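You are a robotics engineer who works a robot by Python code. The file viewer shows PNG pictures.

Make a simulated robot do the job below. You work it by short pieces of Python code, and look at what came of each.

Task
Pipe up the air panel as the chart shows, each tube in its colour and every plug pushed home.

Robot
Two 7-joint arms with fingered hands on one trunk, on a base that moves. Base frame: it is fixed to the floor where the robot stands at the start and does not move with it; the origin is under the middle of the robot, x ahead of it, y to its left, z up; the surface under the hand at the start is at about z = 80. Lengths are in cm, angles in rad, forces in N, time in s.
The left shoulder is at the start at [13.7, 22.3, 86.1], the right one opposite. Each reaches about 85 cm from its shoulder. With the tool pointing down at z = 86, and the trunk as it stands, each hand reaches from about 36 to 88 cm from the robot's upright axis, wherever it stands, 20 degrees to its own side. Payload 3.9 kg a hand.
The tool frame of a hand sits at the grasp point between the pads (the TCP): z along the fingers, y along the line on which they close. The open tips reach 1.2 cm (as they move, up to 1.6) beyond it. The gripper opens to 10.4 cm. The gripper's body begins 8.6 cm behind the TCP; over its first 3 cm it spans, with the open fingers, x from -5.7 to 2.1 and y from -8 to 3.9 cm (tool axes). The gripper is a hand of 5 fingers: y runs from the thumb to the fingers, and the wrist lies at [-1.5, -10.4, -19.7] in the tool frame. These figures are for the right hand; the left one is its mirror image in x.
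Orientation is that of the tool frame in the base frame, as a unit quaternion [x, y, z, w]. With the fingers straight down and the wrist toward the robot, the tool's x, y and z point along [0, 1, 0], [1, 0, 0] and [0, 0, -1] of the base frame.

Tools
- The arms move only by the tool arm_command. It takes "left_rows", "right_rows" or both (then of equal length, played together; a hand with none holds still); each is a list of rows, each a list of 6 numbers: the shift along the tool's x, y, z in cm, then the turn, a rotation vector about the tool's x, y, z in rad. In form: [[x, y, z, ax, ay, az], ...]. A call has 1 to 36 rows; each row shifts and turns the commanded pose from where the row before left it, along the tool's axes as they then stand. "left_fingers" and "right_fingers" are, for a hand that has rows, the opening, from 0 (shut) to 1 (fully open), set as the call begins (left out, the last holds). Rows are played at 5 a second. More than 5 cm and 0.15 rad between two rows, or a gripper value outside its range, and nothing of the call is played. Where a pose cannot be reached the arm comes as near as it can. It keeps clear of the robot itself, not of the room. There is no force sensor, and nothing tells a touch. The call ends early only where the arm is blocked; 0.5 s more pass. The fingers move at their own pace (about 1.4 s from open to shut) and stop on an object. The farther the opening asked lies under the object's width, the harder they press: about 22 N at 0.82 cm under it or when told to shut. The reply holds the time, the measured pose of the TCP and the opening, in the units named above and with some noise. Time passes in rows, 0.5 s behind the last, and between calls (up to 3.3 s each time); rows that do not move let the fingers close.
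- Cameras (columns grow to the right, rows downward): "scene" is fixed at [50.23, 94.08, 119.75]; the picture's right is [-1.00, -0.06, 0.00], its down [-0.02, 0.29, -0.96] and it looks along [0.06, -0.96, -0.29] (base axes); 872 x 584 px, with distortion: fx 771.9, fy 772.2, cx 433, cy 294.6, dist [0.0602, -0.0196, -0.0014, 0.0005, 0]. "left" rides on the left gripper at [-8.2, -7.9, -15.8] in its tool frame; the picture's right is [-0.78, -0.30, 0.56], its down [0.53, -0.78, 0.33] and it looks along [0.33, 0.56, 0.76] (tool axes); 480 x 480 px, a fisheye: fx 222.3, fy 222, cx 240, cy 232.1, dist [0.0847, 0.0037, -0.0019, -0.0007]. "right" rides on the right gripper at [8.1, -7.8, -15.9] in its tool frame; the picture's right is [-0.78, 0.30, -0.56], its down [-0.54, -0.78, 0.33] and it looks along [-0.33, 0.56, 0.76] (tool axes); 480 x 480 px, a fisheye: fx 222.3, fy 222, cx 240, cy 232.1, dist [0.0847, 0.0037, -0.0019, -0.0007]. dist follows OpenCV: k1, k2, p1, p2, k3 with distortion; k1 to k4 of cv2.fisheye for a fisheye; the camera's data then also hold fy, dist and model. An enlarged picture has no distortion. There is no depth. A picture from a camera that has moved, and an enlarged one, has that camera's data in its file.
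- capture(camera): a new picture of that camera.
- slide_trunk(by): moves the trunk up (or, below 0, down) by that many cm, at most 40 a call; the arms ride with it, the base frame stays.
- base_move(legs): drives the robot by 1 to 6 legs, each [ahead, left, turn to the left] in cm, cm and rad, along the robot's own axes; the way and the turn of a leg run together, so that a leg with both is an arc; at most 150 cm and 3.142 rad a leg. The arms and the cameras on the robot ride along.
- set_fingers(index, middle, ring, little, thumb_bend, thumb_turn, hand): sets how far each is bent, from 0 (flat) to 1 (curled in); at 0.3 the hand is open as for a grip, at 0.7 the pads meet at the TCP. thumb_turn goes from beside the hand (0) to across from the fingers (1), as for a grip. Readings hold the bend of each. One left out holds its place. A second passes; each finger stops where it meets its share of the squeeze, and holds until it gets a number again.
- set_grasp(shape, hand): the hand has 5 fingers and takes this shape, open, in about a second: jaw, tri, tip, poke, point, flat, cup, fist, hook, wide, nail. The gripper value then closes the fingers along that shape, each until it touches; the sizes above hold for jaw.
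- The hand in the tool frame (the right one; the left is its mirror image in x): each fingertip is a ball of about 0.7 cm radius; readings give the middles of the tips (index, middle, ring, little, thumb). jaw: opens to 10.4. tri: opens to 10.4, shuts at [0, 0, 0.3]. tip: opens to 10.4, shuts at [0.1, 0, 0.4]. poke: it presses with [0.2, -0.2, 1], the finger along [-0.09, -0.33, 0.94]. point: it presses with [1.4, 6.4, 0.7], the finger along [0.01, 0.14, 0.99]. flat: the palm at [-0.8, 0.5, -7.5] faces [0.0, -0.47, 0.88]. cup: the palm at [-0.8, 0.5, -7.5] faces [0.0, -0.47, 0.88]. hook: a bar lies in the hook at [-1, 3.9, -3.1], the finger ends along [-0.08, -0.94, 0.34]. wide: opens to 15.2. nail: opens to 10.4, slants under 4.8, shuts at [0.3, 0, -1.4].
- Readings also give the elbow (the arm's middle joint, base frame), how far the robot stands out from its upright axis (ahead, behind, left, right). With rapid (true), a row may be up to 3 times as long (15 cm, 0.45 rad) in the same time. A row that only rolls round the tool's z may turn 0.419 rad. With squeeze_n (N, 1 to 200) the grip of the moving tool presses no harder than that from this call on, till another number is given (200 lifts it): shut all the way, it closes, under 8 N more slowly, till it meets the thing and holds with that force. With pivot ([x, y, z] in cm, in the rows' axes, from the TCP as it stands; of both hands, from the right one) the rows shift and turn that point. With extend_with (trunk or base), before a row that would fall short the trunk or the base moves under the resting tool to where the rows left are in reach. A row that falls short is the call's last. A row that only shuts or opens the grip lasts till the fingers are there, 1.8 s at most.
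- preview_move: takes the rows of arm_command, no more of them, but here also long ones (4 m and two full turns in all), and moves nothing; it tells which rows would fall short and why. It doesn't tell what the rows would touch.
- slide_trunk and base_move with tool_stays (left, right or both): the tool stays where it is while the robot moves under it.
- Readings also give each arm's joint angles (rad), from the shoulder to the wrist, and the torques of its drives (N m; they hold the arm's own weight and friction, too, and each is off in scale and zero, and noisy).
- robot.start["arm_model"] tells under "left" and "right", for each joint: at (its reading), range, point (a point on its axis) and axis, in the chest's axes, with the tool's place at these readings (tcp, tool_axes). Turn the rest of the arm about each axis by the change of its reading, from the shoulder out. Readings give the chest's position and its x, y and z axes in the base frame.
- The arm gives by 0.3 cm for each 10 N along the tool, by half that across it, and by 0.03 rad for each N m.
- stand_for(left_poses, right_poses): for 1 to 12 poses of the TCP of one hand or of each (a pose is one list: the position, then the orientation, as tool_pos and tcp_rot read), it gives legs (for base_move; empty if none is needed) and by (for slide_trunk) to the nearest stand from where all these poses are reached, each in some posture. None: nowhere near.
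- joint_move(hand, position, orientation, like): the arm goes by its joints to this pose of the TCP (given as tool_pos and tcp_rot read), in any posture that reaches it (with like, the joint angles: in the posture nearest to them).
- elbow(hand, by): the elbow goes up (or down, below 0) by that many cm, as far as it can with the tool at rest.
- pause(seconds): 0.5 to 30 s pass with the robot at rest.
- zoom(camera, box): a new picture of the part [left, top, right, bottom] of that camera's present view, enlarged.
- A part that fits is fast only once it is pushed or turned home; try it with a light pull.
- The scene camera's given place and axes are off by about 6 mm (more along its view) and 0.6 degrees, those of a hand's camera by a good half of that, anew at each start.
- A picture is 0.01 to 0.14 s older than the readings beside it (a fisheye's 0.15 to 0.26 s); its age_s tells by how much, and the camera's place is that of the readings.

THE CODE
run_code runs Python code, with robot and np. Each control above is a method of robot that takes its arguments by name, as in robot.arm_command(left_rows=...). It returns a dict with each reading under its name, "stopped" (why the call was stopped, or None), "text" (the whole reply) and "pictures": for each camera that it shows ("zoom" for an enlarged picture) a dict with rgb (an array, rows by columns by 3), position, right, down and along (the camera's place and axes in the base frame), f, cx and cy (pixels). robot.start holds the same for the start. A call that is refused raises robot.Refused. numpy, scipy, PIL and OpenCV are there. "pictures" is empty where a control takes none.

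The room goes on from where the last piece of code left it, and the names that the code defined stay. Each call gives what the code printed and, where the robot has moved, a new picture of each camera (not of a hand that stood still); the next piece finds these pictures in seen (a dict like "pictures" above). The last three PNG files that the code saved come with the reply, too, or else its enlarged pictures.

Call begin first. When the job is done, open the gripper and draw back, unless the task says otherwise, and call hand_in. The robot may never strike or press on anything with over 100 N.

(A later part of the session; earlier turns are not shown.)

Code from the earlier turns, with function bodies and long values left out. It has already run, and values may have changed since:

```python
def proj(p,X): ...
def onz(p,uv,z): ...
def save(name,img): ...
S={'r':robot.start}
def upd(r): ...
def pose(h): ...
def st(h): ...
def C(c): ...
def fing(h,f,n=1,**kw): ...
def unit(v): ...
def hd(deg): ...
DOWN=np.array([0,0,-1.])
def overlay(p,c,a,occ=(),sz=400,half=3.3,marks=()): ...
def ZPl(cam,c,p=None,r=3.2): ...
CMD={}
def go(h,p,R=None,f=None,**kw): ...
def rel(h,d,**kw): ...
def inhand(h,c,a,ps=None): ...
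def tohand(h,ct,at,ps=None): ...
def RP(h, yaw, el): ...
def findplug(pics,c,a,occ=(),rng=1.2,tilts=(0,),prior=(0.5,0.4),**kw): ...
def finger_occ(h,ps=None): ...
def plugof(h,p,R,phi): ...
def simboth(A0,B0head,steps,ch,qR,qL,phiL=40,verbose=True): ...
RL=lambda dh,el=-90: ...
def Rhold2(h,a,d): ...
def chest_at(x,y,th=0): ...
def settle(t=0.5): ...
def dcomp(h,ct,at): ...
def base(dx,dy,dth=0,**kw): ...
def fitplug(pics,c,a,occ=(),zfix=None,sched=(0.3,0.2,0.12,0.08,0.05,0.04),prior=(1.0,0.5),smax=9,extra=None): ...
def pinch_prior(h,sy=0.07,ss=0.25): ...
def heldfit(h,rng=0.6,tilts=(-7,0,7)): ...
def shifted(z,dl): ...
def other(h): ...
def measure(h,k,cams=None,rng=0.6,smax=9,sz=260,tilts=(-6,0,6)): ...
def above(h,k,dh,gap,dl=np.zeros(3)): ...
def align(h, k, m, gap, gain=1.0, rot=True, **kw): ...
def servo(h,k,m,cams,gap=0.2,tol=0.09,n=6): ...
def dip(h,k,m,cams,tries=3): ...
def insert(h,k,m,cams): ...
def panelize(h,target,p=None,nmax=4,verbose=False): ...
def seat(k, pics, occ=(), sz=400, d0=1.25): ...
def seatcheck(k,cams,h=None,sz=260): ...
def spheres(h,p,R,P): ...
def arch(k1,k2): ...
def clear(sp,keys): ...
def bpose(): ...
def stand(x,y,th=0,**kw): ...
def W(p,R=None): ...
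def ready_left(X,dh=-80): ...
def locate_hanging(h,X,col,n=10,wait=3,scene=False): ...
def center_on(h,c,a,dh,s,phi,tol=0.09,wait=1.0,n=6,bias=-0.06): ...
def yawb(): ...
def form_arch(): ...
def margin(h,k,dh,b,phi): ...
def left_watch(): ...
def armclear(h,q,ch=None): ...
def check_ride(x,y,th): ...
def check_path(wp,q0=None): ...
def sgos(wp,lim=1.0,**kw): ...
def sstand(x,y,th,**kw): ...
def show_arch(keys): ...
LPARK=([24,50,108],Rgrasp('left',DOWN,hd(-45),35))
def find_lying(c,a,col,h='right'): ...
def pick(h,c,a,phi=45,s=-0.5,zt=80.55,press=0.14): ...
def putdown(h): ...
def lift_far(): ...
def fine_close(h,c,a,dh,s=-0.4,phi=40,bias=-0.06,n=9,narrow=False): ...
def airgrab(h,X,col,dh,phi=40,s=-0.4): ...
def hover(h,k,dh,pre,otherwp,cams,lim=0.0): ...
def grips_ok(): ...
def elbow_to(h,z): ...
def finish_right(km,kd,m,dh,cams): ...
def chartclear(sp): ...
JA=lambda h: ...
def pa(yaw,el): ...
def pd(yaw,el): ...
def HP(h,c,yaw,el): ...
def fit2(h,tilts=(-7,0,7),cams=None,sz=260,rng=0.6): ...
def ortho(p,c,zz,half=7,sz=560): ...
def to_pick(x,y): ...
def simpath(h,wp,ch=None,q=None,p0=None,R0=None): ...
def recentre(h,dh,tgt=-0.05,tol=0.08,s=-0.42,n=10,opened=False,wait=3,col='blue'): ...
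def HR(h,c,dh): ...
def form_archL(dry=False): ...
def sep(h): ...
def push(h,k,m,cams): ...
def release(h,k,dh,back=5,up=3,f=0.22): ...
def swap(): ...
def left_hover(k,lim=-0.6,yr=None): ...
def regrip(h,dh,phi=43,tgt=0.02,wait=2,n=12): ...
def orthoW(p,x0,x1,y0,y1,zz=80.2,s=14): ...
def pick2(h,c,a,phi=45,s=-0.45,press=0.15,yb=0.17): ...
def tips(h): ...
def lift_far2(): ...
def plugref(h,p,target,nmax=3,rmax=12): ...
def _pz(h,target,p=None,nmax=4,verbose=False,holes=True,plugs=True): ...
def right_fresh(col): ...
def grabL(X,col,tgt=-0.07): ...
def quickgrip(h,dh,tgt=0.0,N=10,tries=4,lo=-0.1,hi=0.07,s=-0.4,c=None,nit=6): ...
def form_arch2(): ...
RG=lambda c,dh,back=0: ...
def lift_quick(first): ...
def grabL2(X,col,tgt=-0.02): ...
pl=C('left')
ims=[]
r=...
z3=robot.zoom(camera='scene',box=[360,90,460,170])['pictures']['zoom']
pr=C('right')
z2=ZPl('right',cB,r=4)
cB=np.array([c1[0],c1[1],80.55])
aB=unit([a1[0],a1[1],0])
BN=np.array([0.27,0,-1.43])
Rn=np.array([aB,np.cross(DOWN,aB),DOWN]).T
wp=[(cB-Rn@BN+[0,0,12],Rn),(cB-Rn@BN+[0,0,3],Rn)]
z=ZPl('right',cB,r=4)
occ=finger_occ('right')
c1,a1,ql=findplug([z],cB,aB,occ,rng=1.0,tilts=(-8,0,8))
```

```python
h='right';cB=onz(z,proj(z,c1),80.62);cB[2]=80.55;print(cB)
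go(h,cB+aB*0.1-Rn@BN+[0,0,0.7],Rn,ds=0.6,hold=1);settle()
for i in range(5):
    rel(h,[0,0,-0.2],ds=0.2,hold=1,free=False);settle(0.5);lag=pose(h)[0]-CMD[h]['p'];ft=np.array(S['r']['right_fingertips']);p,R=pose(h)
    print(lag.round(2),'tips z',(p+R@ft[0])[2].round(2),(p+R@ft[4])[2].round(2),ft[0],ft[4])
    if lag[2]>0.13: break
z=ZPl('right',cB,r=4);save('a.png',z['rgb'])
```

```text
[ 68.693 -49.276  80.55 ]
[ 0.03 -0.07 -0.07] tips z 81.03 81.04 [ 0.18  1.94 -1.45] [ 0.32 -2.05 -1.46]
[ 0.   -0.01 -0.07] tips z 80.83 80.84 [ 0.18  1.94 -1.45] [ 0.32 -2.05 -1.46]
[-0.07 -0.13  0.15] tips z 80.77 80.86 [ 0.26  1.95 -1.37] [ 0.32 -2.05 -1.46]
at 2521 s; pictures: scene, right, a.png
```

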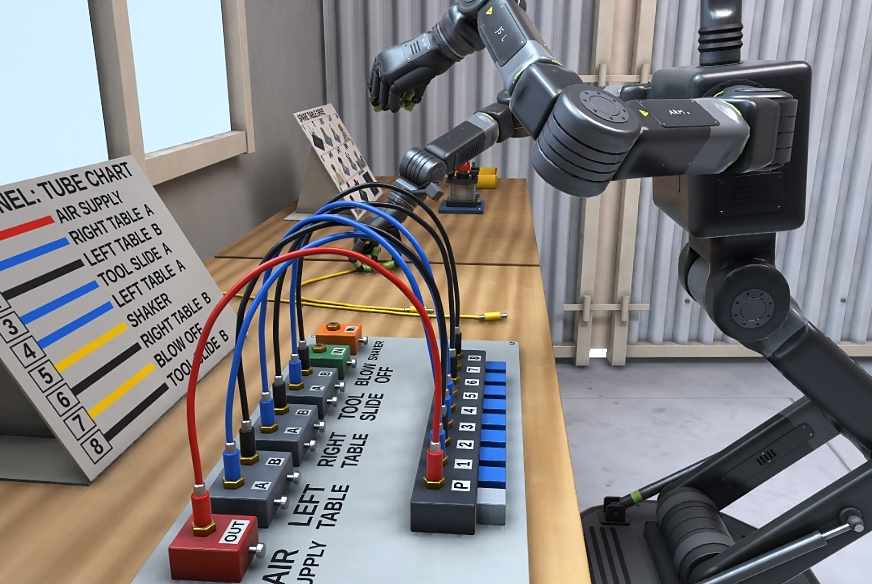

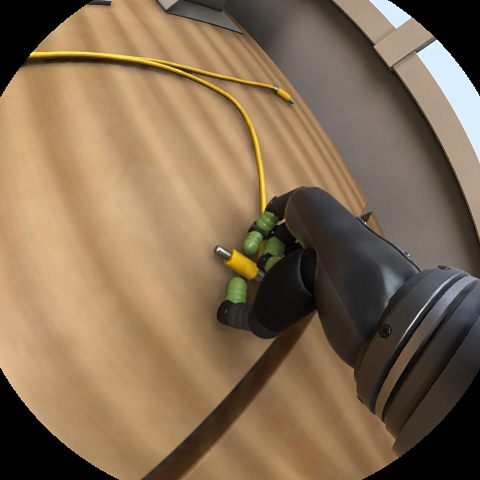

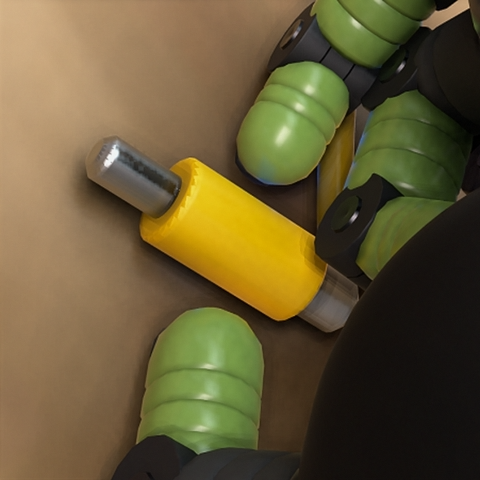

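```python
def nailfit(h,c,a):
    z=ZPl(h,c,r=3.5);occ=finger_occ(h);c1,a1,ql=findplug([z],c,a,occ,rng=0.7,tilts=(-7,0,7),prior=(0.5,0.3));t=inhand(h,c1,a1);ft=np.array(S['r'][h+'_fingertips'])
    print(S['r']['t'],'rel',(t[0]-(ft[0]+ft[4])/2).round(2),t[1].round(2),'sep %.2f'%sep(h),ft[0],ft[4],ql);return t,overlay(z,c1,a1,occ,sz=240)['rgb']
ims=[]
t,im=nailfit(h,cB,aB);ims.append(im)
fing(h,0,3,squeeze_n=5);t,im=nailfit(h,*tohand(h,*t));ims.append(im)
rel(h,[0,0,3],ds=0.8,hold=1);settle();t,im=nailfit(h,*tohand(h,*t));ims.append(im)
fing(h,0,2,squeeze_n=200);t,im=nailfit(h,*tohand(h,*t));ims.append(im)
for i in range(4):
    if sep(h)<1.8: break
    settle(6);t,im=nailfit(h,*tohand(h,*t));ims.append(im)
while len(ims)<8: ims.append(0*im)
save('a.png',np.vstack([np.hstack(ims[:4]),np.hstack(ims[4:])]))
```

```text
2520.9 rel [0.17 0.03 0.15] [1.   0.   0.01] sep 4.00 [ 0.26  1.95 -1.37] [ 0.32 -2.05 -1.46] [(130, 0.95)]
2522.8 rel [0.15 0.09 0.23] [ 1.   -0.02 -0.  ] sep 2.50 [ 0.23  1.14 -1.42] [ 0.27 -1.36 -1.6 ] [(94, 0.89)]
2524.5 rel [ 0.31 -0.02  0.21] [1.   0.01 0.04] sep 2.50 [ 0.23  1.14 -1.42] [ 0.27 -1.36 -1.6 ] [(96, 0.92)]
2525.3 rel [0.29 0.05 0.24] [ 1.   -0.09  0.01] sep 2.28 [ 0.39  0.92 -1.54] [ 0.27 -1.36 -1.6 ] [(88, 0.94)]
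2531.3 rel [0.2  0.05 0.21] [ 1.   -0.04  0.01] sep 2.26 [ 0.42  0.9  -1.47] [ 0.27 -1.36 -1.6 ] [(86, 0.88)]
2537.3 rel [0.2  0.04 0.2 ] [ 1.   -0.04  0.01] sep 2.26 [ 0.42  0.9  -1.47] [ 0.27 -1.36 -1.6 ] [(88, 0.88)]
2543.3 rel [0.2  0.03 0.26] [ 1.   -0.03  0.01] sep 2.17 [ 0.42  0.9  -1.47] [ 0.29 -1.27 -1.61] [(91, 0.91)]
2549.3 rel [0.22 0.05 0.17] [ 1.   -0.08 -0.01] sep 2.19 [ 0.57  0.86 -1.36] [ 0.18 -1.33 -1.52] [(87, 0.89)]
at 2549 s; pictures: scene, right, a.png
```

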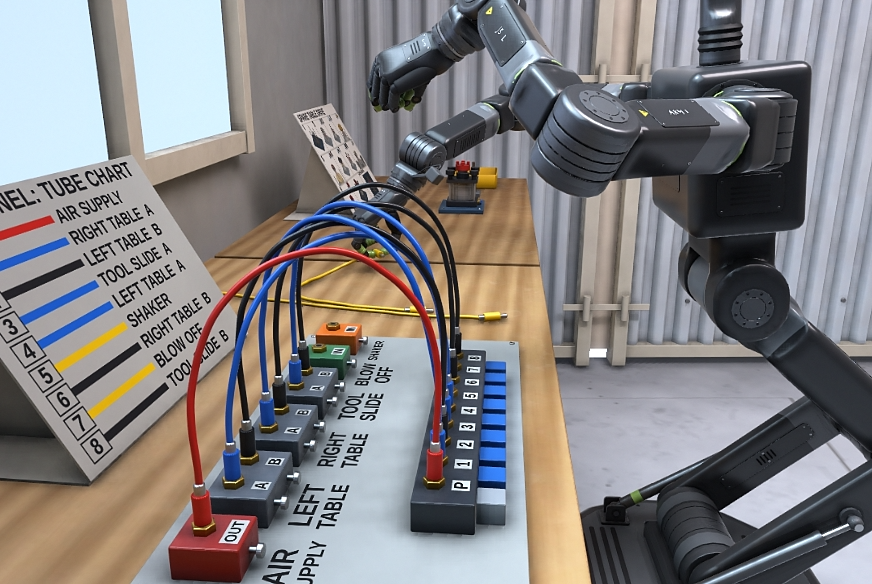

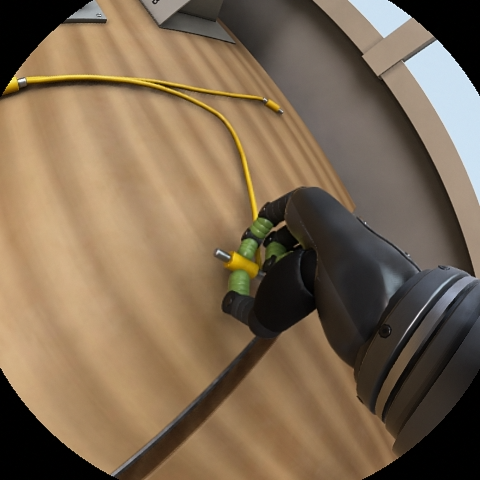

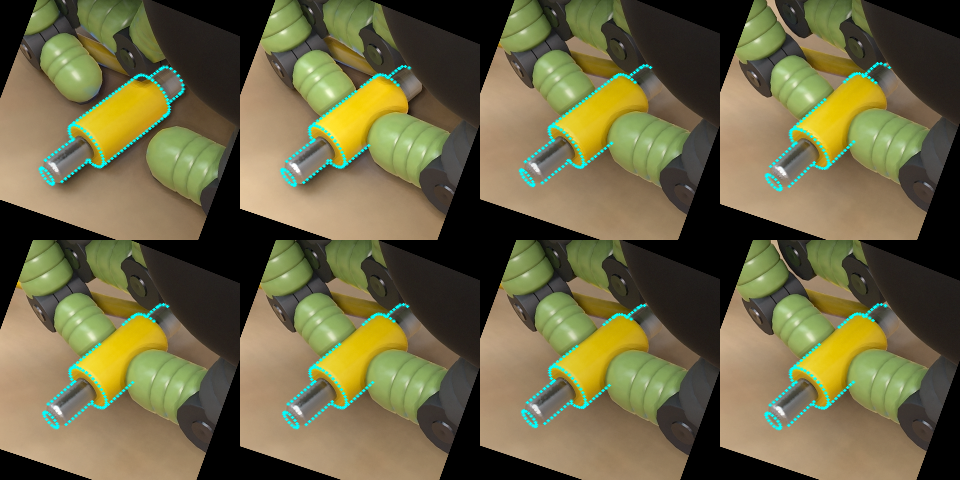

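```python
ims=[]
rel(h,[1,2,8],ds=1.0,hold=1);settle();t,im=nailfit(h,*tohand(h,*t));ims.append(im)
for i in range(7):
    if sep(h)<1.8: break
    settle(9);t,im=nailfit(h,*tohand(h,*t));ims.append(im)
while len(ims)<8: ims.append(0*im)
save('a.png',np.vstack([np.hstack(ims[:4]),np.hstack(ims[4:])]))
c,a=tohand(h,*t);save('b.png',np.hstack([ZPl('left',c,r=4)['rgb'],ZPl('right',c,r=4)['rgb']]))
```

```text
2552.2 rel [-0.09 -0.02  0.15] [ 1.   -0.08 -0.02] sep 2.15 [ 0.57  0.86 -1.36] [ 0.3  -1.29 -1.53] [(99, 0.91)]
2561.2 rel [-0.07 -0.01  0.18] [ 1.   -0.04 -0.04] sep 2.15 [ 0.57  0.86 -1.36] [ 0.3  -1.29 -1.53] [(98, 0.9)]
2570.2 rel [ 0.05 -0.02  0.1 ] [ 1.   -0.   -0.04] sep 2.19 [ 0.38  0.9  -1.34] [ 0.31 -1.29 -1.37] [(102, 0.92)]
2579.2 rel [ 0.03 -0.02  0.19] [ 1.   -0.04 -0.03] sep 2.18 [ 0.38  0.9  -1.34] [ 0.27 -1.28 -1.54] [(98, 0.92)]
2588.2 rel [ 0.02 -0.01  0.2 ] [ 1.   -0.04 -0.03] sep 2.18 [ 0.38  0.9  -1.34] [ 0.27 -1.28 -1.54] [(98, 0.91)]
2597.2 rel [ 0.  -0.   0.2] [ 1.   -0.05 -0.03] sep 2.18 [ 0.38  0.9  -1.34] [ 0.27 -1.28 -1.54] [(99, 0.91)]
2606.2 rel [-0.   -0.01  0.14] [ 1.   -0.01 -0.03] sep 2.18 [ 0.38  0.9  -1.34] [ 0.37 -1.28 -1.44] [(98, 0.92)]
2615.2 rel [0.   0.03 0.17] [ 1.   -0.05 -0.02] sep 2.27 [ 0.38  0.9  -1.34] [ 0.28 -1.37 -1.51] [(102, 0.91)]
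at 2615 s; pictures: scene, right, a.png, b.png
```

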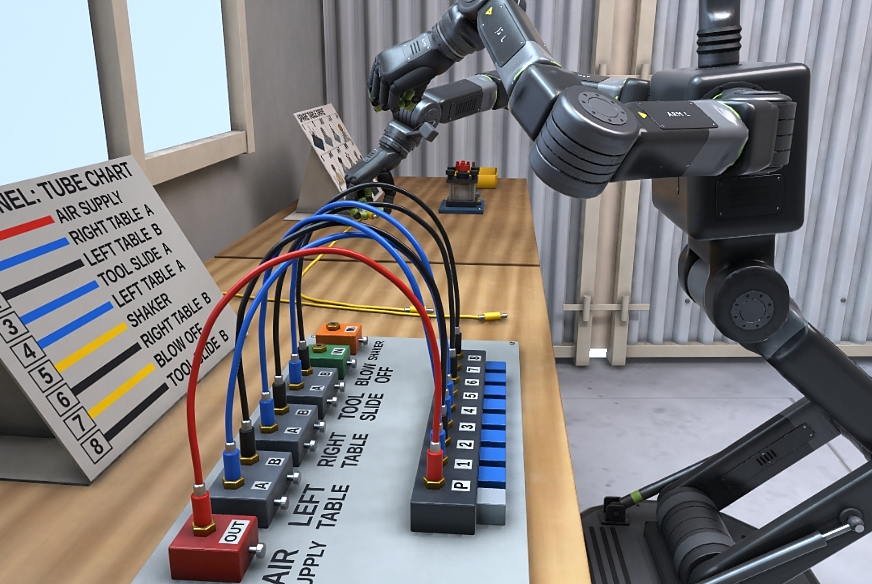

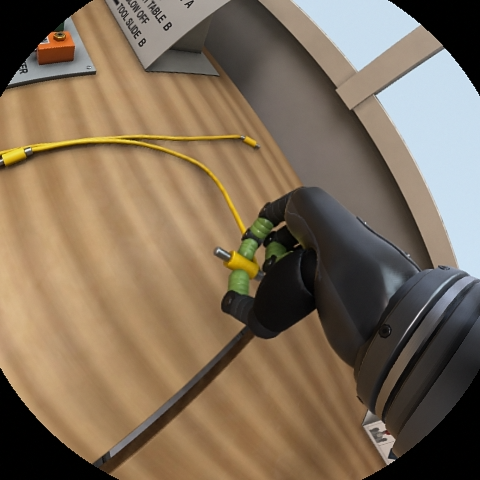

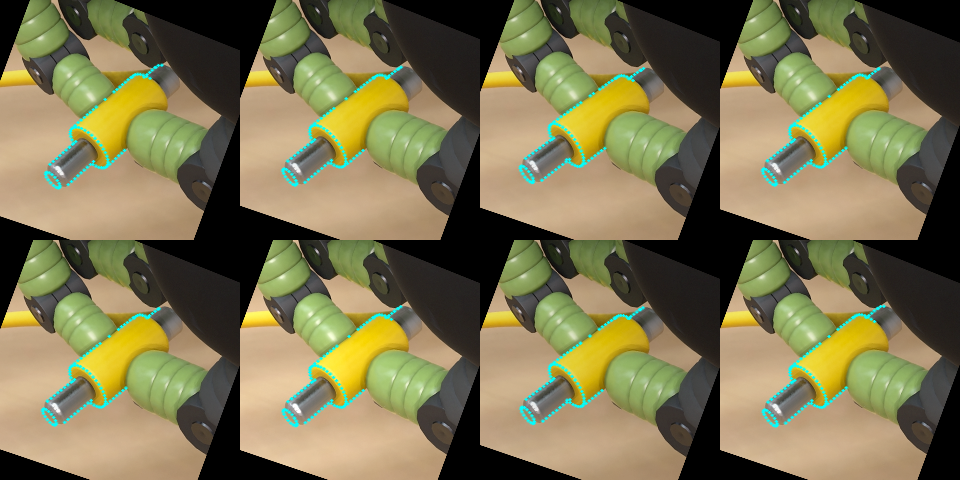

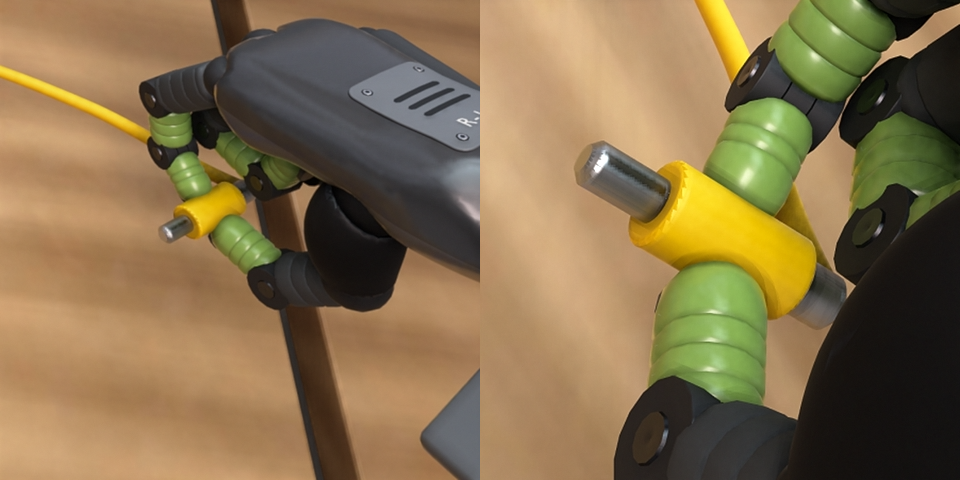

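```python
HELDN=t
def RN(yaw,el):  # x_tool (pin) heading yaw, elevation el; z_tool from down towards heading
    x=hd(yaw)*np.cos(np.radians(el))+np.array([0,0,np.sin(np.radians(el))]);z=hd(yaw)*np.sin(np.radians(el))-np.array([0,0,np.cos(np.radians(el))])
    return np.array([x,np.cross(z,x),z]).T
def PN(c,R): return (np.array(c,float)-R@BN,R)
wpA=[PN([70,-38,105],RN(105,30)),PN([68,-32,122],RN(85,65)),PN([66,-30,135],RN(70,85)),PN([76,-40,135],RN(55,85)),PN([87,-46,134],RN(45,85))]
wpB=[PN([84,-45,129],RN(50,85)),PN([72,-42,122],RN(75,70)),PN([58,-37,108],RN(110,45)),PN([48,-34,93],RN(145,15)),PN([45,-33,83],RN(160,0))]
for o in simpath('right',wpA+wpB)[::4]: print(o)
print(LPARK,W(*LPARK)[0],[j['range'] for j in robot.start['arm_model']['right']['joints']] if 'joints' in robot.start['arm_model']['right'] else robot.start['arm_model']['right'])
```

```text
([70.0, -46.0, 92.0], [1.84, 0.6, -1.78, 1.49, 1.45, -0.86, 0.57], 0.0, [41.0, -75.0, 115.0])
([70.0, -40.0, 100.0], [1.85, 0.55, -1.63, 1.41, 1.63, -0.89, 0.69], 0.0, [41.0, -73.0, 115.0])
([69.0, -36.0, 108.0], [1.88, 0.54, -1.52, 1.42, 1.68, -0.84, 0.97], 0.0, [41.0, -73.0, 117.0])
([69.0, -33.0, 117.0], [1.95, 0.55, -1.48, 1.51, 1.55, -0.71, 1.44], 0.0, [41.0, -73.0, 118.0])
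([68.0, -30.0, 126.0], [2.04, 0.52, -1.44, 1.59, 1.23, -0.68, 2.03], 0.0, [40.0, -73.0, 121.0])
([66.0, -29.0, 135.0], [2.08, 0.43, -1.33, 1.6, 0.89, -0.84, 2.49], 0.0, [41.0, -70.0, 123.0])
([73.0, -35.0, 135.0], [2.04, 0.46, -1.32, 1.47, 0.84, -0.86, 2.43], 0.0, [41.0, -71.0, 122.0])
([81.0, -41.0, 134.0], [2.0, 0.42, -1.31, 1.23, 0.79, -0.81, 2.34], 0.0, [42.0, -70.0, 121.0])
([88.0, -45.0, 134.0], [1.98, 0.28, -1.31, 0.84, 0.8, -0.69, 2.2], 0.0, [43.0, -65.0, 121.0])
([83.0, -43.0, 127.0], [1.86, 0.49, -1.29, 1.25, 0.78, -0.7, 2.24], 0.0, [42.0, -72.0, 116.0])
([74.0, -41.0, 122.0], [1.86, 0.67, -1.32, 1.52, 1.18, -0.69, 1.88], 0.0, [39.0, -77.0, 116.0])
([67.0, -39.0, 116.0], [1.81, 0.75, -1.32, 1.68, 1.47, -0.71, 1.48], 0.0, [38.0, -79.0, 114.0])
([61.0, -37.0, 110.0], [1.75, 0.77, -1.33, 1.79, 1.64, -0.79, 1.15], 0.0, [38.0, -79.0, 113.0])
([55.0, -36.0, 103.0], [1.69, 0.74, -1.36, 1.88, 1.66, -0.86, 0.87], 0.0, [38.0, -79.0, 111.0])
([50.0, -35.0, 95.0], [1.64, 0.68, -1.45, 1.99, 1.55, -0.9, 0.64], 0.0, [39.0, -77.0, 110.0])
([47.0, -34.0, 88.0], [1.57, 0.6, -1.58, 2.07, 1.3, -0.9, 0.52], 0.0, [41.0, -75.0, 107.0])
([24, 50, 108], array([[-0.579,  0.707,  0.406],
       [ 0.579,  0.707, -0.406],
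       [-0.574, -0.   , -0.819]])) [ 32.52   14.269 108.   ] {'at': [0.56322, 2.33839, 0.65973, 1.41895, -0.93899, 1.61879, -2.82429], 'range': [[-1.15192, 2.96706], [-0.40143, 2.56563], [-2.56563, 2.56563], [0.03491, 2.51327], [-2.86234, 2.86234], [-2.00713, 2.00713], [-3.00197, 3.00197]], 'point': [[3.69, -15.25, -0.02], [3.68, -22.2, -0.01], [0.02, -29.26, 5.76], [-7.68, -44.89, 20.8], [-4.97, -43.42, 30.19], [2.61, -36.99, 48.19], [7.57, -36.99, 45.8]], 'axis': [[-0.0006, -1.0, 0.0011], [-0.8438, -0.0001, -0.5367], [-0.3731, -0.7187, 0.5868], [-0.822, 0.5494, 0.1503], [0.369, 0.3126, 0.8753], [-0.1353, 0.9498, -0.2822], [0.9008, -0.0007, -0.4342]], 'slides': [False, False, False, False, False, False, False], 'tcp': [20.93, -35.51, 35.44], 'tool_axes': [[0.0002, 1.0, -0.0012], [0.8889, 0.0003, 0.4581], [0.4581, -0.0011, -0.8889]]}
at 2615 s; pictures: none, as the robot has not moved
```

```python
sgos({'left':[(W([45,25,112]),None),W([40,35,110],LPARK[1])]},ds=2.5)
sgos({'right':wpA[:3]},ds=1.3,da=0.07,hold=1);settle(1)
t,im=nailfit(h,*tohand(h,*t));save('a.png',im)
```

```text
clear (9.0, 'ix', '8', 'left', (np.float64(49.0), np.float64(-1.0), np.float64(110.0)))
clear (39.9, 'th', '8', 'right', (np.float64(68.0), np.float64(-31.0), np.float64(121.0)))
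2628.9 rel [0.14 0.11 0.18] [ 1.   -0.05 -0.03] sep 2.18 [ 0.38  0.9  -1.34] [ 0.31 -1.28 -1.55] [(102, 0.84)]
at 2629 s; pictures: scene, right, left, a.png
```

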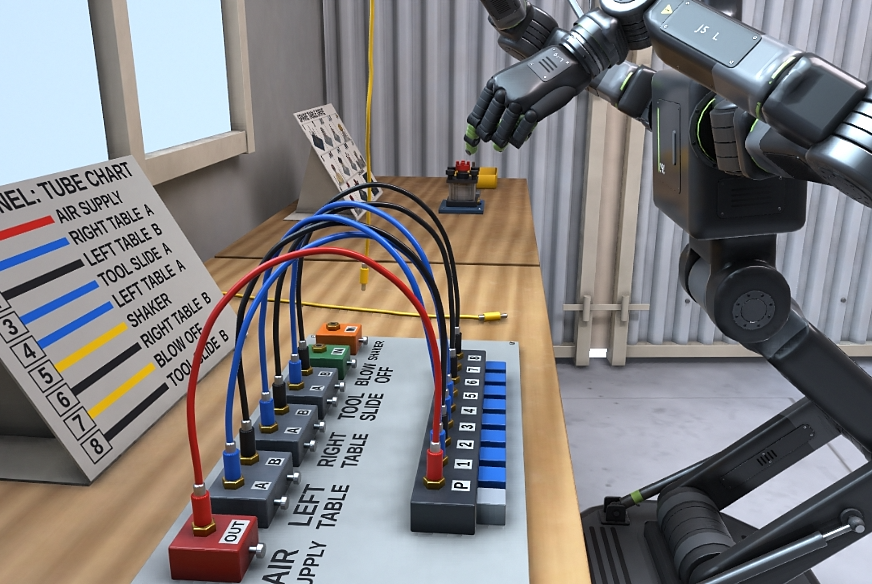

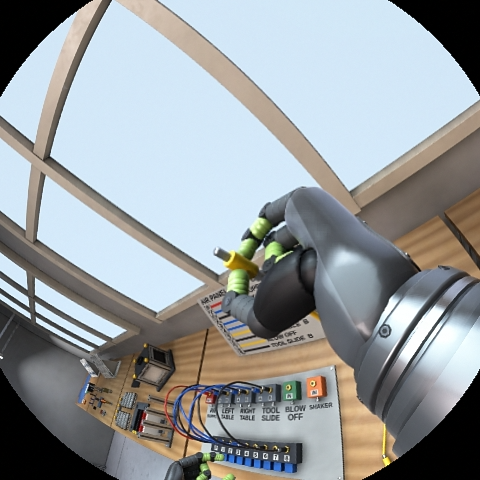

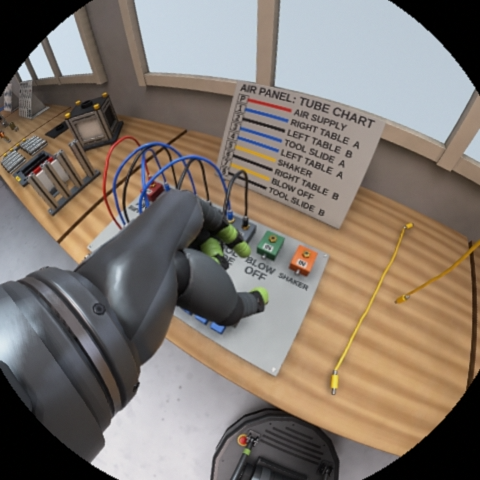

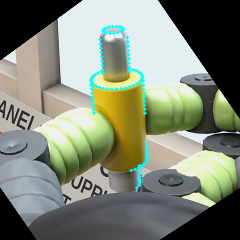

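```python
sgos({'right':wpA[3:]},ds=0.8,da=0.05,hold=1);settle(3)
sgos({'right':[PN([87,-46,131.5],RN(45,85))]},ds=0.5,hold=1);settle(1)
p1=C('left');p2=C('scene')
sgos({'right':wpB[:3]},ds=1.0,da=0.06,hold=1);settle(1)
save('a.png',np.hstack([p1['rgb'],p2['rgb'][:480,200:680]]))
```

```text
clear (46.1, 'th', '8', 'right', (np.float64(68.0), np.float64(-30.0), np.float64(134.0)))
clear (58.9, 'fore', '8', 'right', (np.float64(88.0), np.float64(-45.0), np.float64(131.0)))
clear (39.9, 'ix', '8', 'right', (np.float64(58.0), np.float64(-36.0), np.float64(107.0)))
at 2657 s; pictures: scene, right, a.png
```

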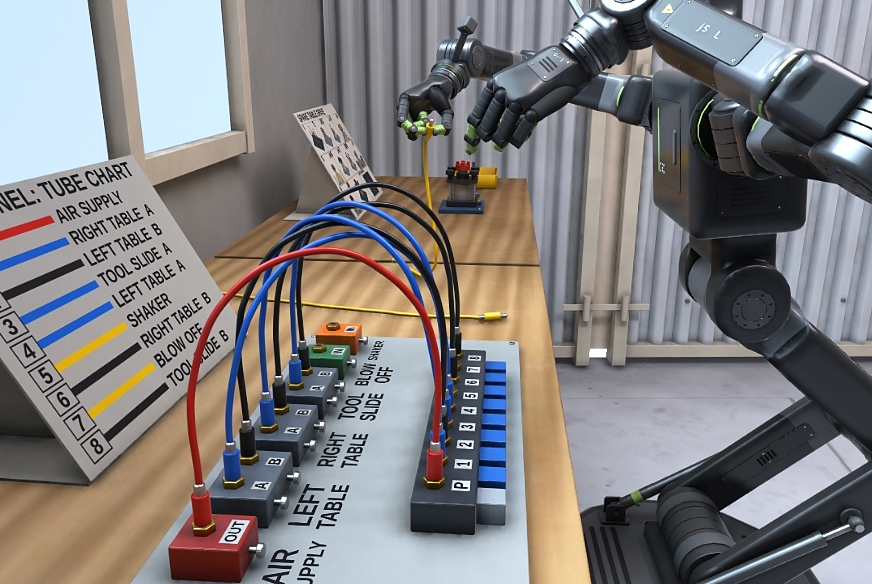

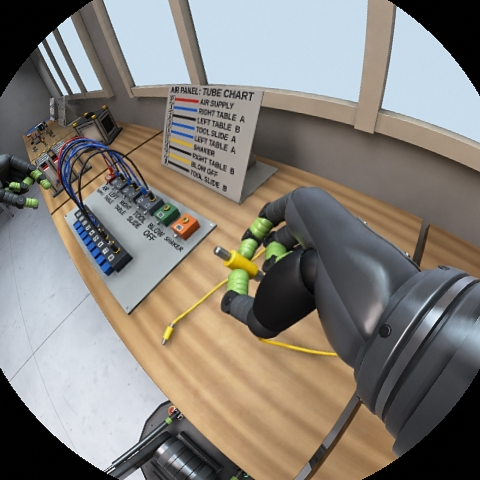

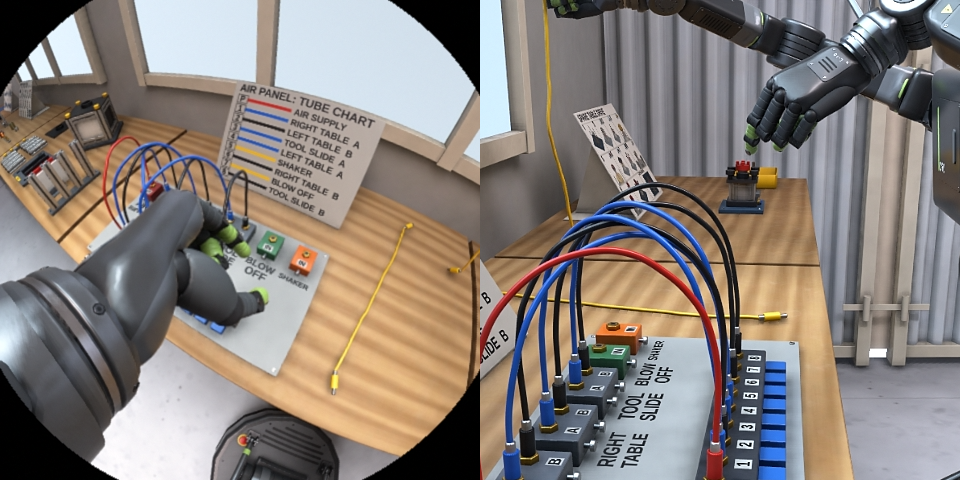

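```python
pl=C('left');save('a.png',orthoW(pl,38,102,-62,-10,80.3,10))
z2=robot.zoom(camera='left',box=[330,200,480,400])['pictures']['zoom'];save('b.png',z2['rgb'])
```

```text
at 2657 s; pictures: a.png, b.png
```

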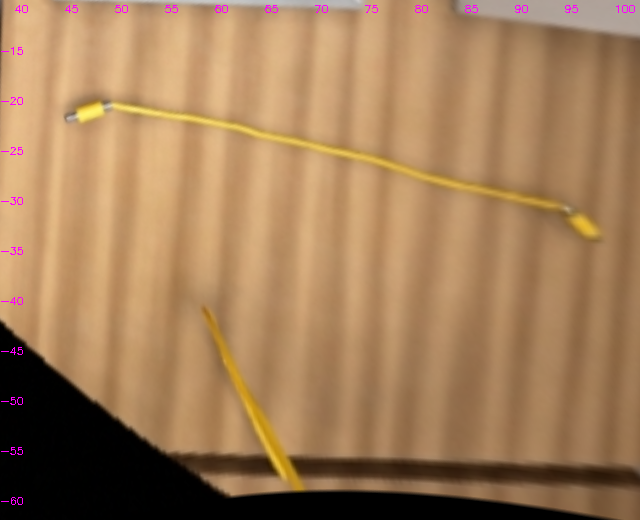

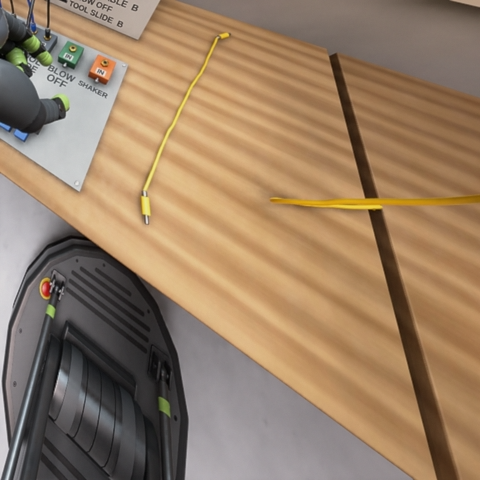

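```python
z1=robot.zoom(camera='left',box=[425,265,470,310])['pictures']['zoom'];z2=robot.zoom(camera='scene',box=[340,220,480,320])['pictures']['zoom'];z3=robot.zoom(camera='right',box=[240,300,380,440])['pictures']['zoom']
save('a.png',np.hstack([z1['rgb'],z3['rgb']]));save('b.png',z2['rgb'])
```

```text
at 2657 s; pictures: a.png, b.png
```

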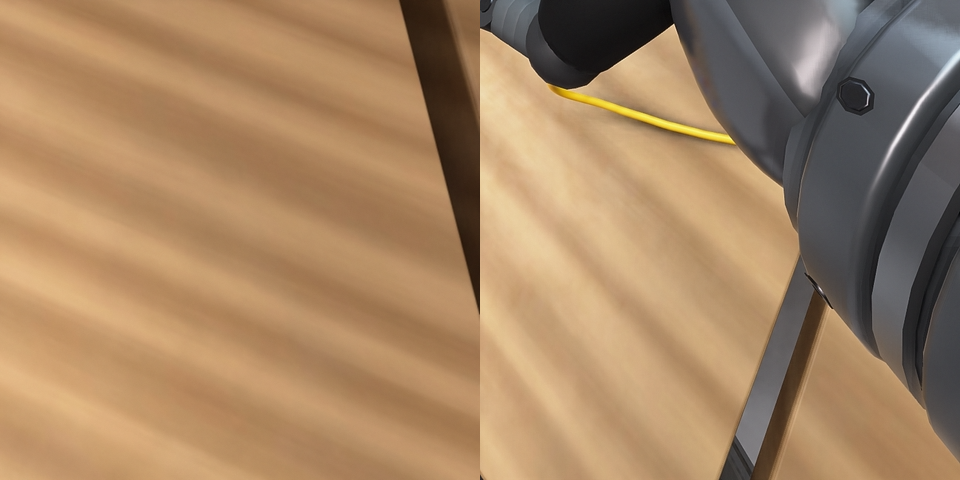

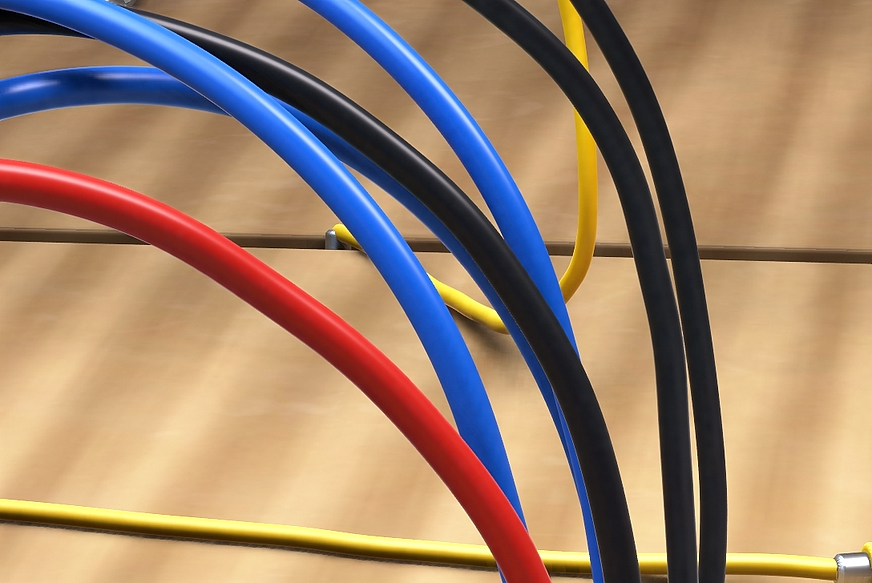

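```python
wp=[PN([61,-44,119],RN(90,75)),PN([65,-54,125.5],RN(70,88)),PN([66,-56.5,129],RN(65,88))]
for o in simpath('right',wp)[::3]: print(o)
sgos({'right':wp},ds=1.0,da=0.06,hold=1);settle(0.5)
z2=robot.zoom(camera='scene',box=[330,190,480,290])['pictures']['zoom']
rel('right',[0,0,5],ds=0.5,hold=1);settle(0.5);z3=robot.zoom(camera='scene',box=[330,190,480,290])['pictures']['zoom']
save('a.png',np.vstack([z2['rgb'][::2,::2],z3['rgb'][::2,::2]]));print(sep('right'))
```

```text
([58.0, -37.0, 109.0], [1.89, 0.82, -1.54, 1.84, 1.83, -0.67, 1.02], 0.0, [36.0, -80.0, 116.0])
([60.0, -41.0, 115.0], [1.88, 0.94, -1.49, 1.87, 1.82, -0.53, 1.22], 0.0, [33.0, -83.0, 115.0])
([62.0, -44.0, 120.0], [1.92, 1.04, -1.5, 1.9, 1.68, -0.4, 1.54], 0.0, [30.0, -85.0, 115.0])
([64.0, -49.0, 123.0], [1.96, 1.11, -1.51, 1.9, 1.41, -0.37, 1.88], 0.0, [28.0, -86.0, 115.0])
([66.0, -54.0, 127.0], [1.98, 1.13, -1.45, 1.86, 1.22, -0.45, 2.12], 0.0, [27.0, -87.0, 115.0])
clear (41.3, 'ix', '8', 'right', (np.float64(58.0), np.float64(-37.0), np.float64(109.0)))
2.16
at 2668 s; pictures: scene, right, a.png
```

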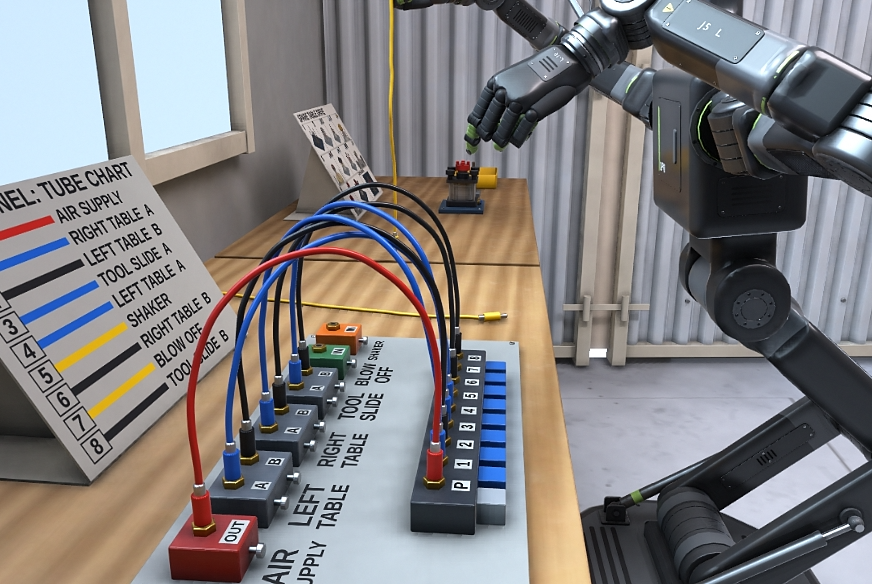

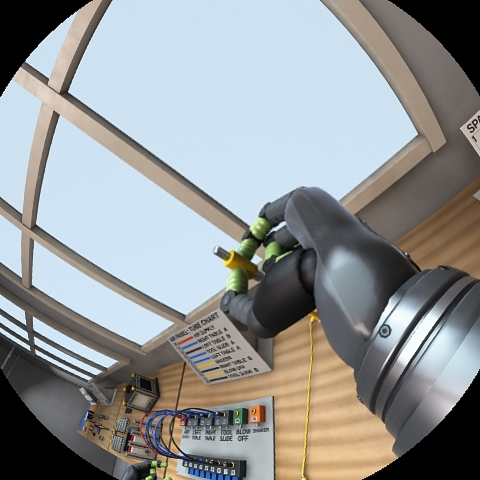

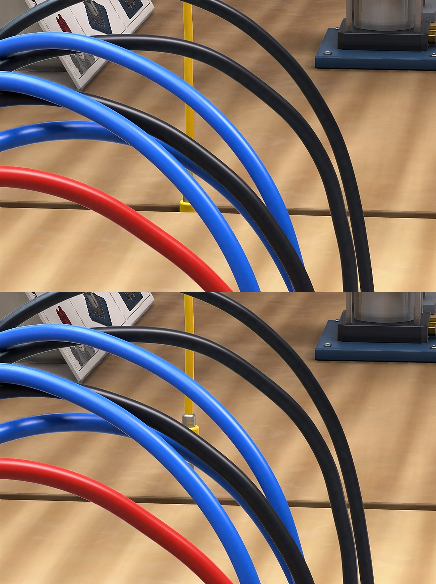

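```python
for yw in (20,0,-15):
    wp=[PN([58,-45,135],RN(70,88)),PN([50,-36,134],RN(75,88)),PN([52,-36,130],RN(70,80)),PN([62,-37,120],RN(55,50)),PN([75,-39,104],RN(35,20)),PN([86,-41,90],RN(yw+5,5)),PN([90,-42,81],RN(yw,0))]
    print(yw)
    for o in simpath('right',wp)[::(4 if yw==0 else 12)]+simpath('right',wp)[-1:]: print(o)
```

```text
20
([65.0, -53.0, 134.0], [2.19, 1.06, -1.5, 1.78, 1.33, -0.56, 2.11], 0.0, [28.0, -86.0, 119.0])
([52.0, -35.0, 129.0], [2.19, 0.74, -1.34, 2.19, 0.97, -1.06, 2.7], 0.0, [34.0, -79.0, 124.0])
([71.0, -38.0, 108.0], [2.06, 0.27, -1.69, 1.44, 1.17, -1.49, 2.21], 0.0, [42.0, -65.0, 123.0])
([87.0, -41.0, 86.0], [1.66, -0.18, -1.86, 0.38, 1.17, -1.47, 1.8], 10.04, [44.0, -51.0, 109.0])
([90.0, -42.0, 80.0], [1.58, -0.15, -1.9, 0.38, 1.18, -1.46, 1.85], 15.3, [44.0, -51.0, 107.0])
0
([65.0, -53.0, 134.0], [2.19, 1.06, -1.5, 1.78, 1.33, -0.56, 2.11], 0.0, [28.0, -86.0, 119.0])
([60.0, -46.0, 135.0], [2.21, 0.98, -1.43, 1.96, 1.13, -0.69, 2.41], 0.0, [29.0, -84.0, 121.0])
([54.0, -38.0, 134.0], [2.2, 0.86, -1.34, 2.12, 1.01, -0.85, 2.66], 0.0, [32.0, -82.0, 123.0])
([52.0, -35.0, 129.0], [2.19, 0.74, -1.34, 2.19, 0.97, -1.06, 2.7], 0.0, [34.0, -79.0, 124.0])
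([59.0, -36.0, 122.0], [2.2, 0.61, -1.46, 2.0, 1.09, -1.25, 2.46], 0.0, [37.0, -75.0, 125.0])
([65.0, -37.0, 115.0], [2.15, 0.44, -1.58, 1.76, 1.14, -1.4, 2.33], 0.0, [39.0, -70.0, 125.0])
([71.0, -38.0, 108.0], [2.06, 0.27, -1.69, 1.44, 1.17, -1.49, 2.21], 0.0, [42.0, -65.0, 123.0])
([77.0, -39.0, 101.0], [1.93, 0.01, -1.77, 0.93, 1.2, -1.54, 2.04], 0.0, [44.0, -57.0, 119.0])
([82.0, -40.0, 94.0], [1.77, -0.2, -1.82, 0.43, 1.2, -1.58, 1.97], 4.91, [44.0, -50.0, 113.0])
([87.0, -41.0, 86.0], [1.69, -0.17, -1.86, 0.43, 1.23, -1.64, 2.11], 14.49, [44.0, -51.0, 110.0])
([90.0, -42.0, 80.0], [1.61, -0.14, -1.88, 0.43, 1.26, -1.61, 2.15], 19.78, [45.0, -52.0, 108.0])
-15
([65.0, -53.0, 134.0], [2.19, 1.06, -1.5, 1.78, 1.33, -0.56, 2.11], 0.0, [28.0, -86.0, 119.0])
([52.0, -35.0, 129.0], [2.19, 0.74, -1.34, 2.19, 0.97, -1.06, 2.7], 0.0, [34.0, -79.0, 124.0])
([71.0, -38.0, 108.0], [2.06, 0.27, -1.69, 1.44, 1.17, -1.49, 2.21], 0.0, [42.0, -65.0, 123.0])
([87.0, -41.0, 86.0], [1.71, -0.19, -1.82, 0.38, 1.26, -1.79, 2.28], 17.61, [44.0, -50.0, 111.0])
([90.0, -42.0, 80.0], [1.64, -0.16, -1.83, 0.38, 1.29, -1.76, 2.32], 22.72, [44.0, -51.0, 109.0])
at 2668 s; pictures: none, as the robot has not moved
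```

```python
wp=[PN([58,-45,135],RN(70,88)),PN([52,-36,134],RN(75,88))]
sgos({'right':wp},ds=0.8,da=0.06,hold=1);settle(3)
wp=[PN([53,-36,131],RN(70,82)),PN([58,-36,127],RN(62,65)),PN([64,-36.5,121],RN(55,50))]
sgos({'right':wp},ds=0.8,da=0.06,hold=1);settle(0.5)
pl=C('left');save('a.png',orthoW(pl,38,102,-62,-10,80.3,10))
wp=[PN([66,-39,104],RN(30,20)),PN([73,-41,90],RN(5,5)),PN([76,-42,81],RN(0,0))]
for o in simpath('right',wp)[::3]: print(o)
print(check_ride(21.5,-36,0))
```

```text
clear (48.6, 'th', '8', 'right', (np.float64(52.0), np.float64(-35.0), np.float64(134.0)))
clear (42.9, 'th', '8', 'right', (np.float64(65.0), np.float64(-36.0), np.float64(120.0)))
([65.0, -36.0, 118.0], [2.3, 0.45, -1.72, 1.77, 1.22, -1.27, 2.39], 0.0, [37.0, -70.0, 128.0])
([65.0, -37.0, 111.0], [2.25, 0.34, -1.78, 1.7, 1.28, -1.44, 2.42], 0.0, [39.0, -67.0, 128.0])
([66.0, -38.0, 105.0], [2.17, 0.21, -1.85, 1.56, 1.34, -1.58, 2.43], 0.0, [41.0, -63.0, 126.0])
([68.0, -39.0, 99.0], [2.04, 0.08, -1.91, 1.32, 1.39, -1.65, 2.42], 0.0, [43.0, -59.0, 122.0])
([71.0, -40.0, 93.0], [1.88, -0.07, -1.96, 0.92, 1.42, -1.7, 2.34], 0.0, [45.0, -54.0, 117.0])
([74.0, -41.0, 86.0], [1.59, -0.4, -2.02, 0.03, 1.37, -1.68, 1.97], 1.94, [42.0, -44.0, 108.0])
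([76.0, -42.0, 80.0], [1.51, -0.39, -2.03, 0.03, 1.39, -1.66, 2.02], 5.39, [42.0, -44.0, 105.0])
(5.3, 'curl', '8', 'left', np.float64(1.0))
at 2684 s; pictures: scene, right, a.png
```

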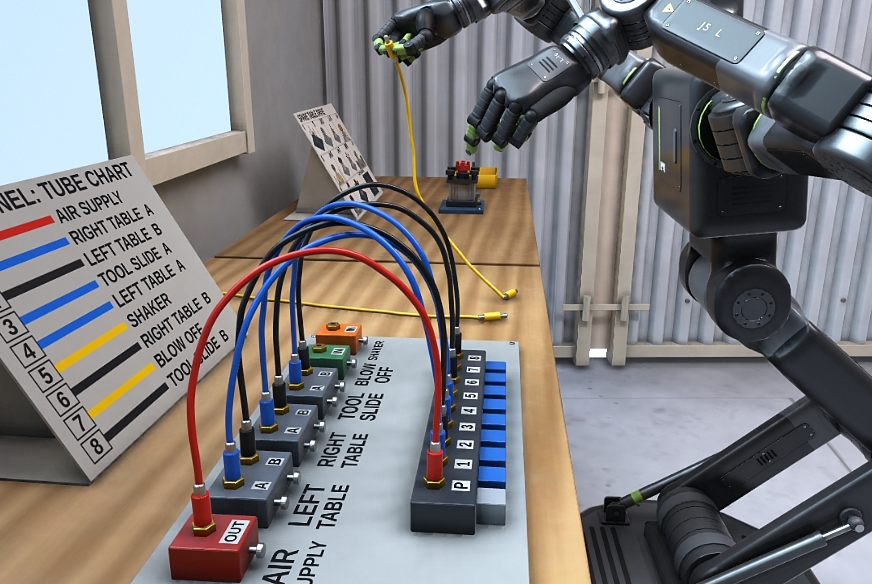

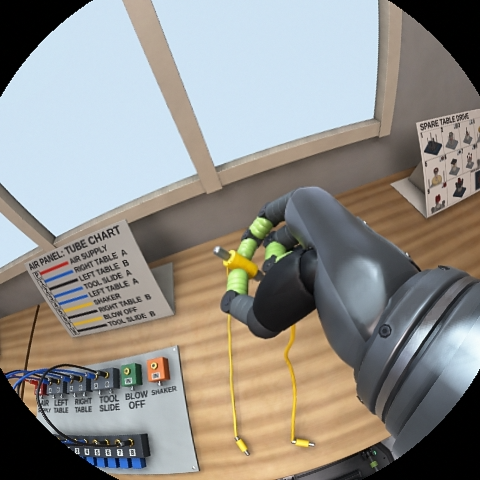

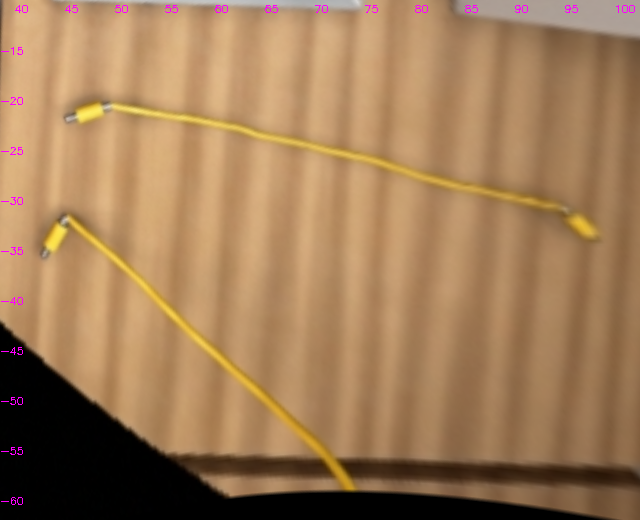

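```python
sgos({'left':[W([32,38,112],LPARK[1])]},ds=2.5)
sstand(23.5,-36,0);st('right');print(bpose())
wp=[PN([84,-39,108],RN(35,42)),PN([90,-41,93],RN(20,35)),PN([94,-42,82.3],RN(10,32))]
for o in simpath('right',wp)[::3]+simpath('right',wp)[-1:]: print(o)
```

```text
clear (10.2, 'ix', '8', 'left', (np.float64(47.0), np.float64(0.0), np.float64(110.0)))
ride clear (6.7, 'ix', '8', 'left', np.float64(1.0))
STOPPED: stopped in leg 1: the robot was blocked (the scanner: something stands in the base's way); the commanded pose is now the measured one
base [18.4, -36.09, -0.004] ["stopped in leg 1: the robot was blocked (the scanner: something stands in the base's way); the commanded pose is now the measured one"]
right [ 74.13 -36.   119.82] z [ 0.445  0.63  -0.637] y [ 0.819 -0.574  0.004] w 0.72 q [2.321, 0.48, -1.696, 1.789, 1.199, -1.206, 2.377]
[ 18.4   -36.09   -0.004]
([76.0, -36.0, 118.0], [2.28, 0.46, -1.72, 1.75, 1.17, -1.22, 2.39], 0.0, [47.0, -71.0, 128.0])
([80.0, -37.0, 112.0], [2.18, 0.37, -1.78, 1.63, 1.09, -1.28, 2.46], 0.0, [49.0, -68.0, 125.0])
([85.0, -39.0, 107.0], [2.06, 0.25, -1.83, 1.43, 1.03, -1.33, 2.49], 0.0, [52.0, -64.0, 122.0])
([87.0, -40.0, 100.0], [1.94, 0.17, -1.86, 1.28, 0.98, -1.36, 2.52], 0.0, [53.0, -62.0, 118.0])
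([90.0, -40.0, 94.0], [1.8, 0.07, -1.87, 1.04, 0.95, -1.36, 2.52], 0.0, [54.0, -58.0, 114.0])
([92.0, -41.0, 87.0], [1.64, -0.09, -1.87, 0.67, 0.92, -1.3, 2.45], 0.0, [54.0, -53.0, 109.0])
([95.0, -42.0, 81.0], [1.45, -0.35, -1.88, 0.05, 0.94, -1.15, 2.29], 2.58, [51.0, -45.0, 103.0])
([95.0, -42.0, 81.0], [1.45, -0.35, -1.88, 0.05, 0.94, -1.15, 2.29], 2.58, [51.0, -45.0, 103.0])
at 2691 s; pictures: scene, right, left
```

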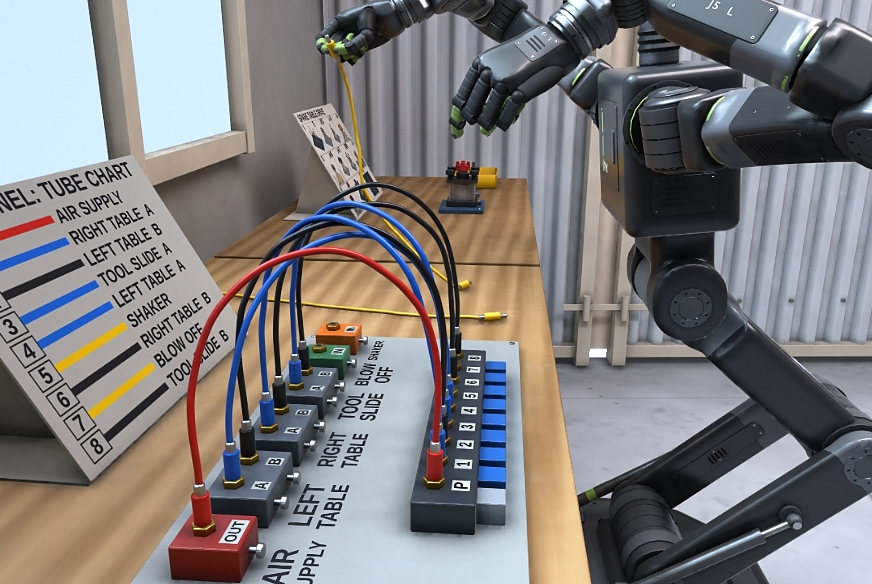

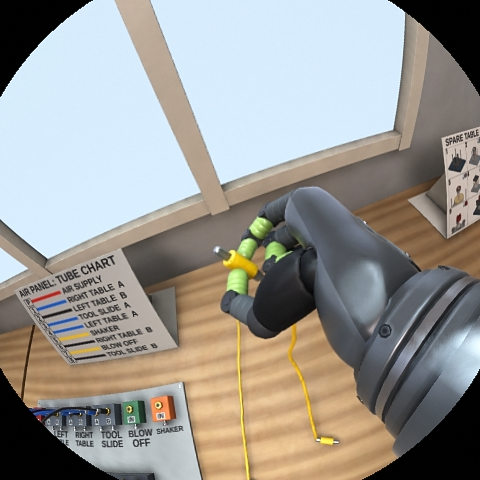

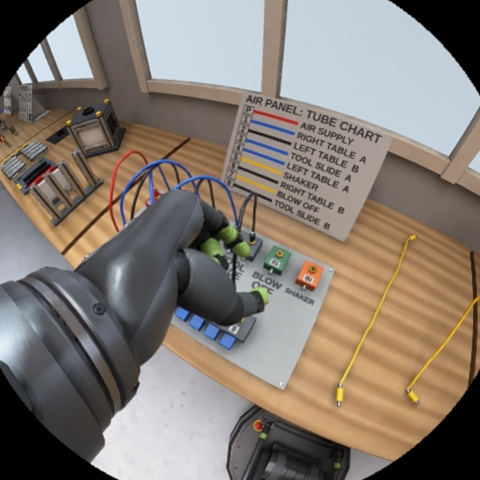

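```python
wp=[PN([85,-39,108],RN(35,45)),PN([91,-41,93],RN(15,42)),PN([93,-42,82.6],RN(5,42))]
for o in simpath('right',wp)[-2:]: print(o)
sgos({'right':wp},ds=1.0,da=0.06,hold=1);settle(0.5)
pl=C('left');save('a.png',orthoW(pl,38,102,-62,-10,80.3,10));print(tohand('right',*t))
```

```text
([93.0, -42.0, 83.0], [1.49, -0.25, -1.84, 0.35, 0.75, -1.23, 2.61], 0.0, [53.0, -48.0, 104.0])
([94.0, -42.0, 81.0], [1.46, -0.24, -1.86, 0.37, 0.74, -1.24, 2.67], 1.38, [52.0, -48.0, 103.0])
clear (38.8, 'fore', '8', 'right', (np.float64(92.0), np.float64(-41.0), np.float64(90.0)))
Traceback (most recent call last):
  File "code258", line 4, in <module>
    sgos({'right':wp},ds=1.0,da=0.06,hold=1);settle(0.5)
    ~~~~^^^^^^^^^^^^^^^^^^^^^^^^^^^^^^^^^^^^
  File "code103", line 22, in sgos
    return gos(wp,**kw)
  File "code28", line 28, in gos
    raise RuntimeError('preview: '+t.split('\n')[0])
RuntimeError: preview: right hand would fall short: row 10 (row 10: the arm is stretched; short by 0.8 cm and 0.017 rad; the last pose is in reach with the trunk moved by -10.0 cm; with extend_with the robot looks for a place from which the rows are in reach)
at 2700 s; pictures: scene, right
```

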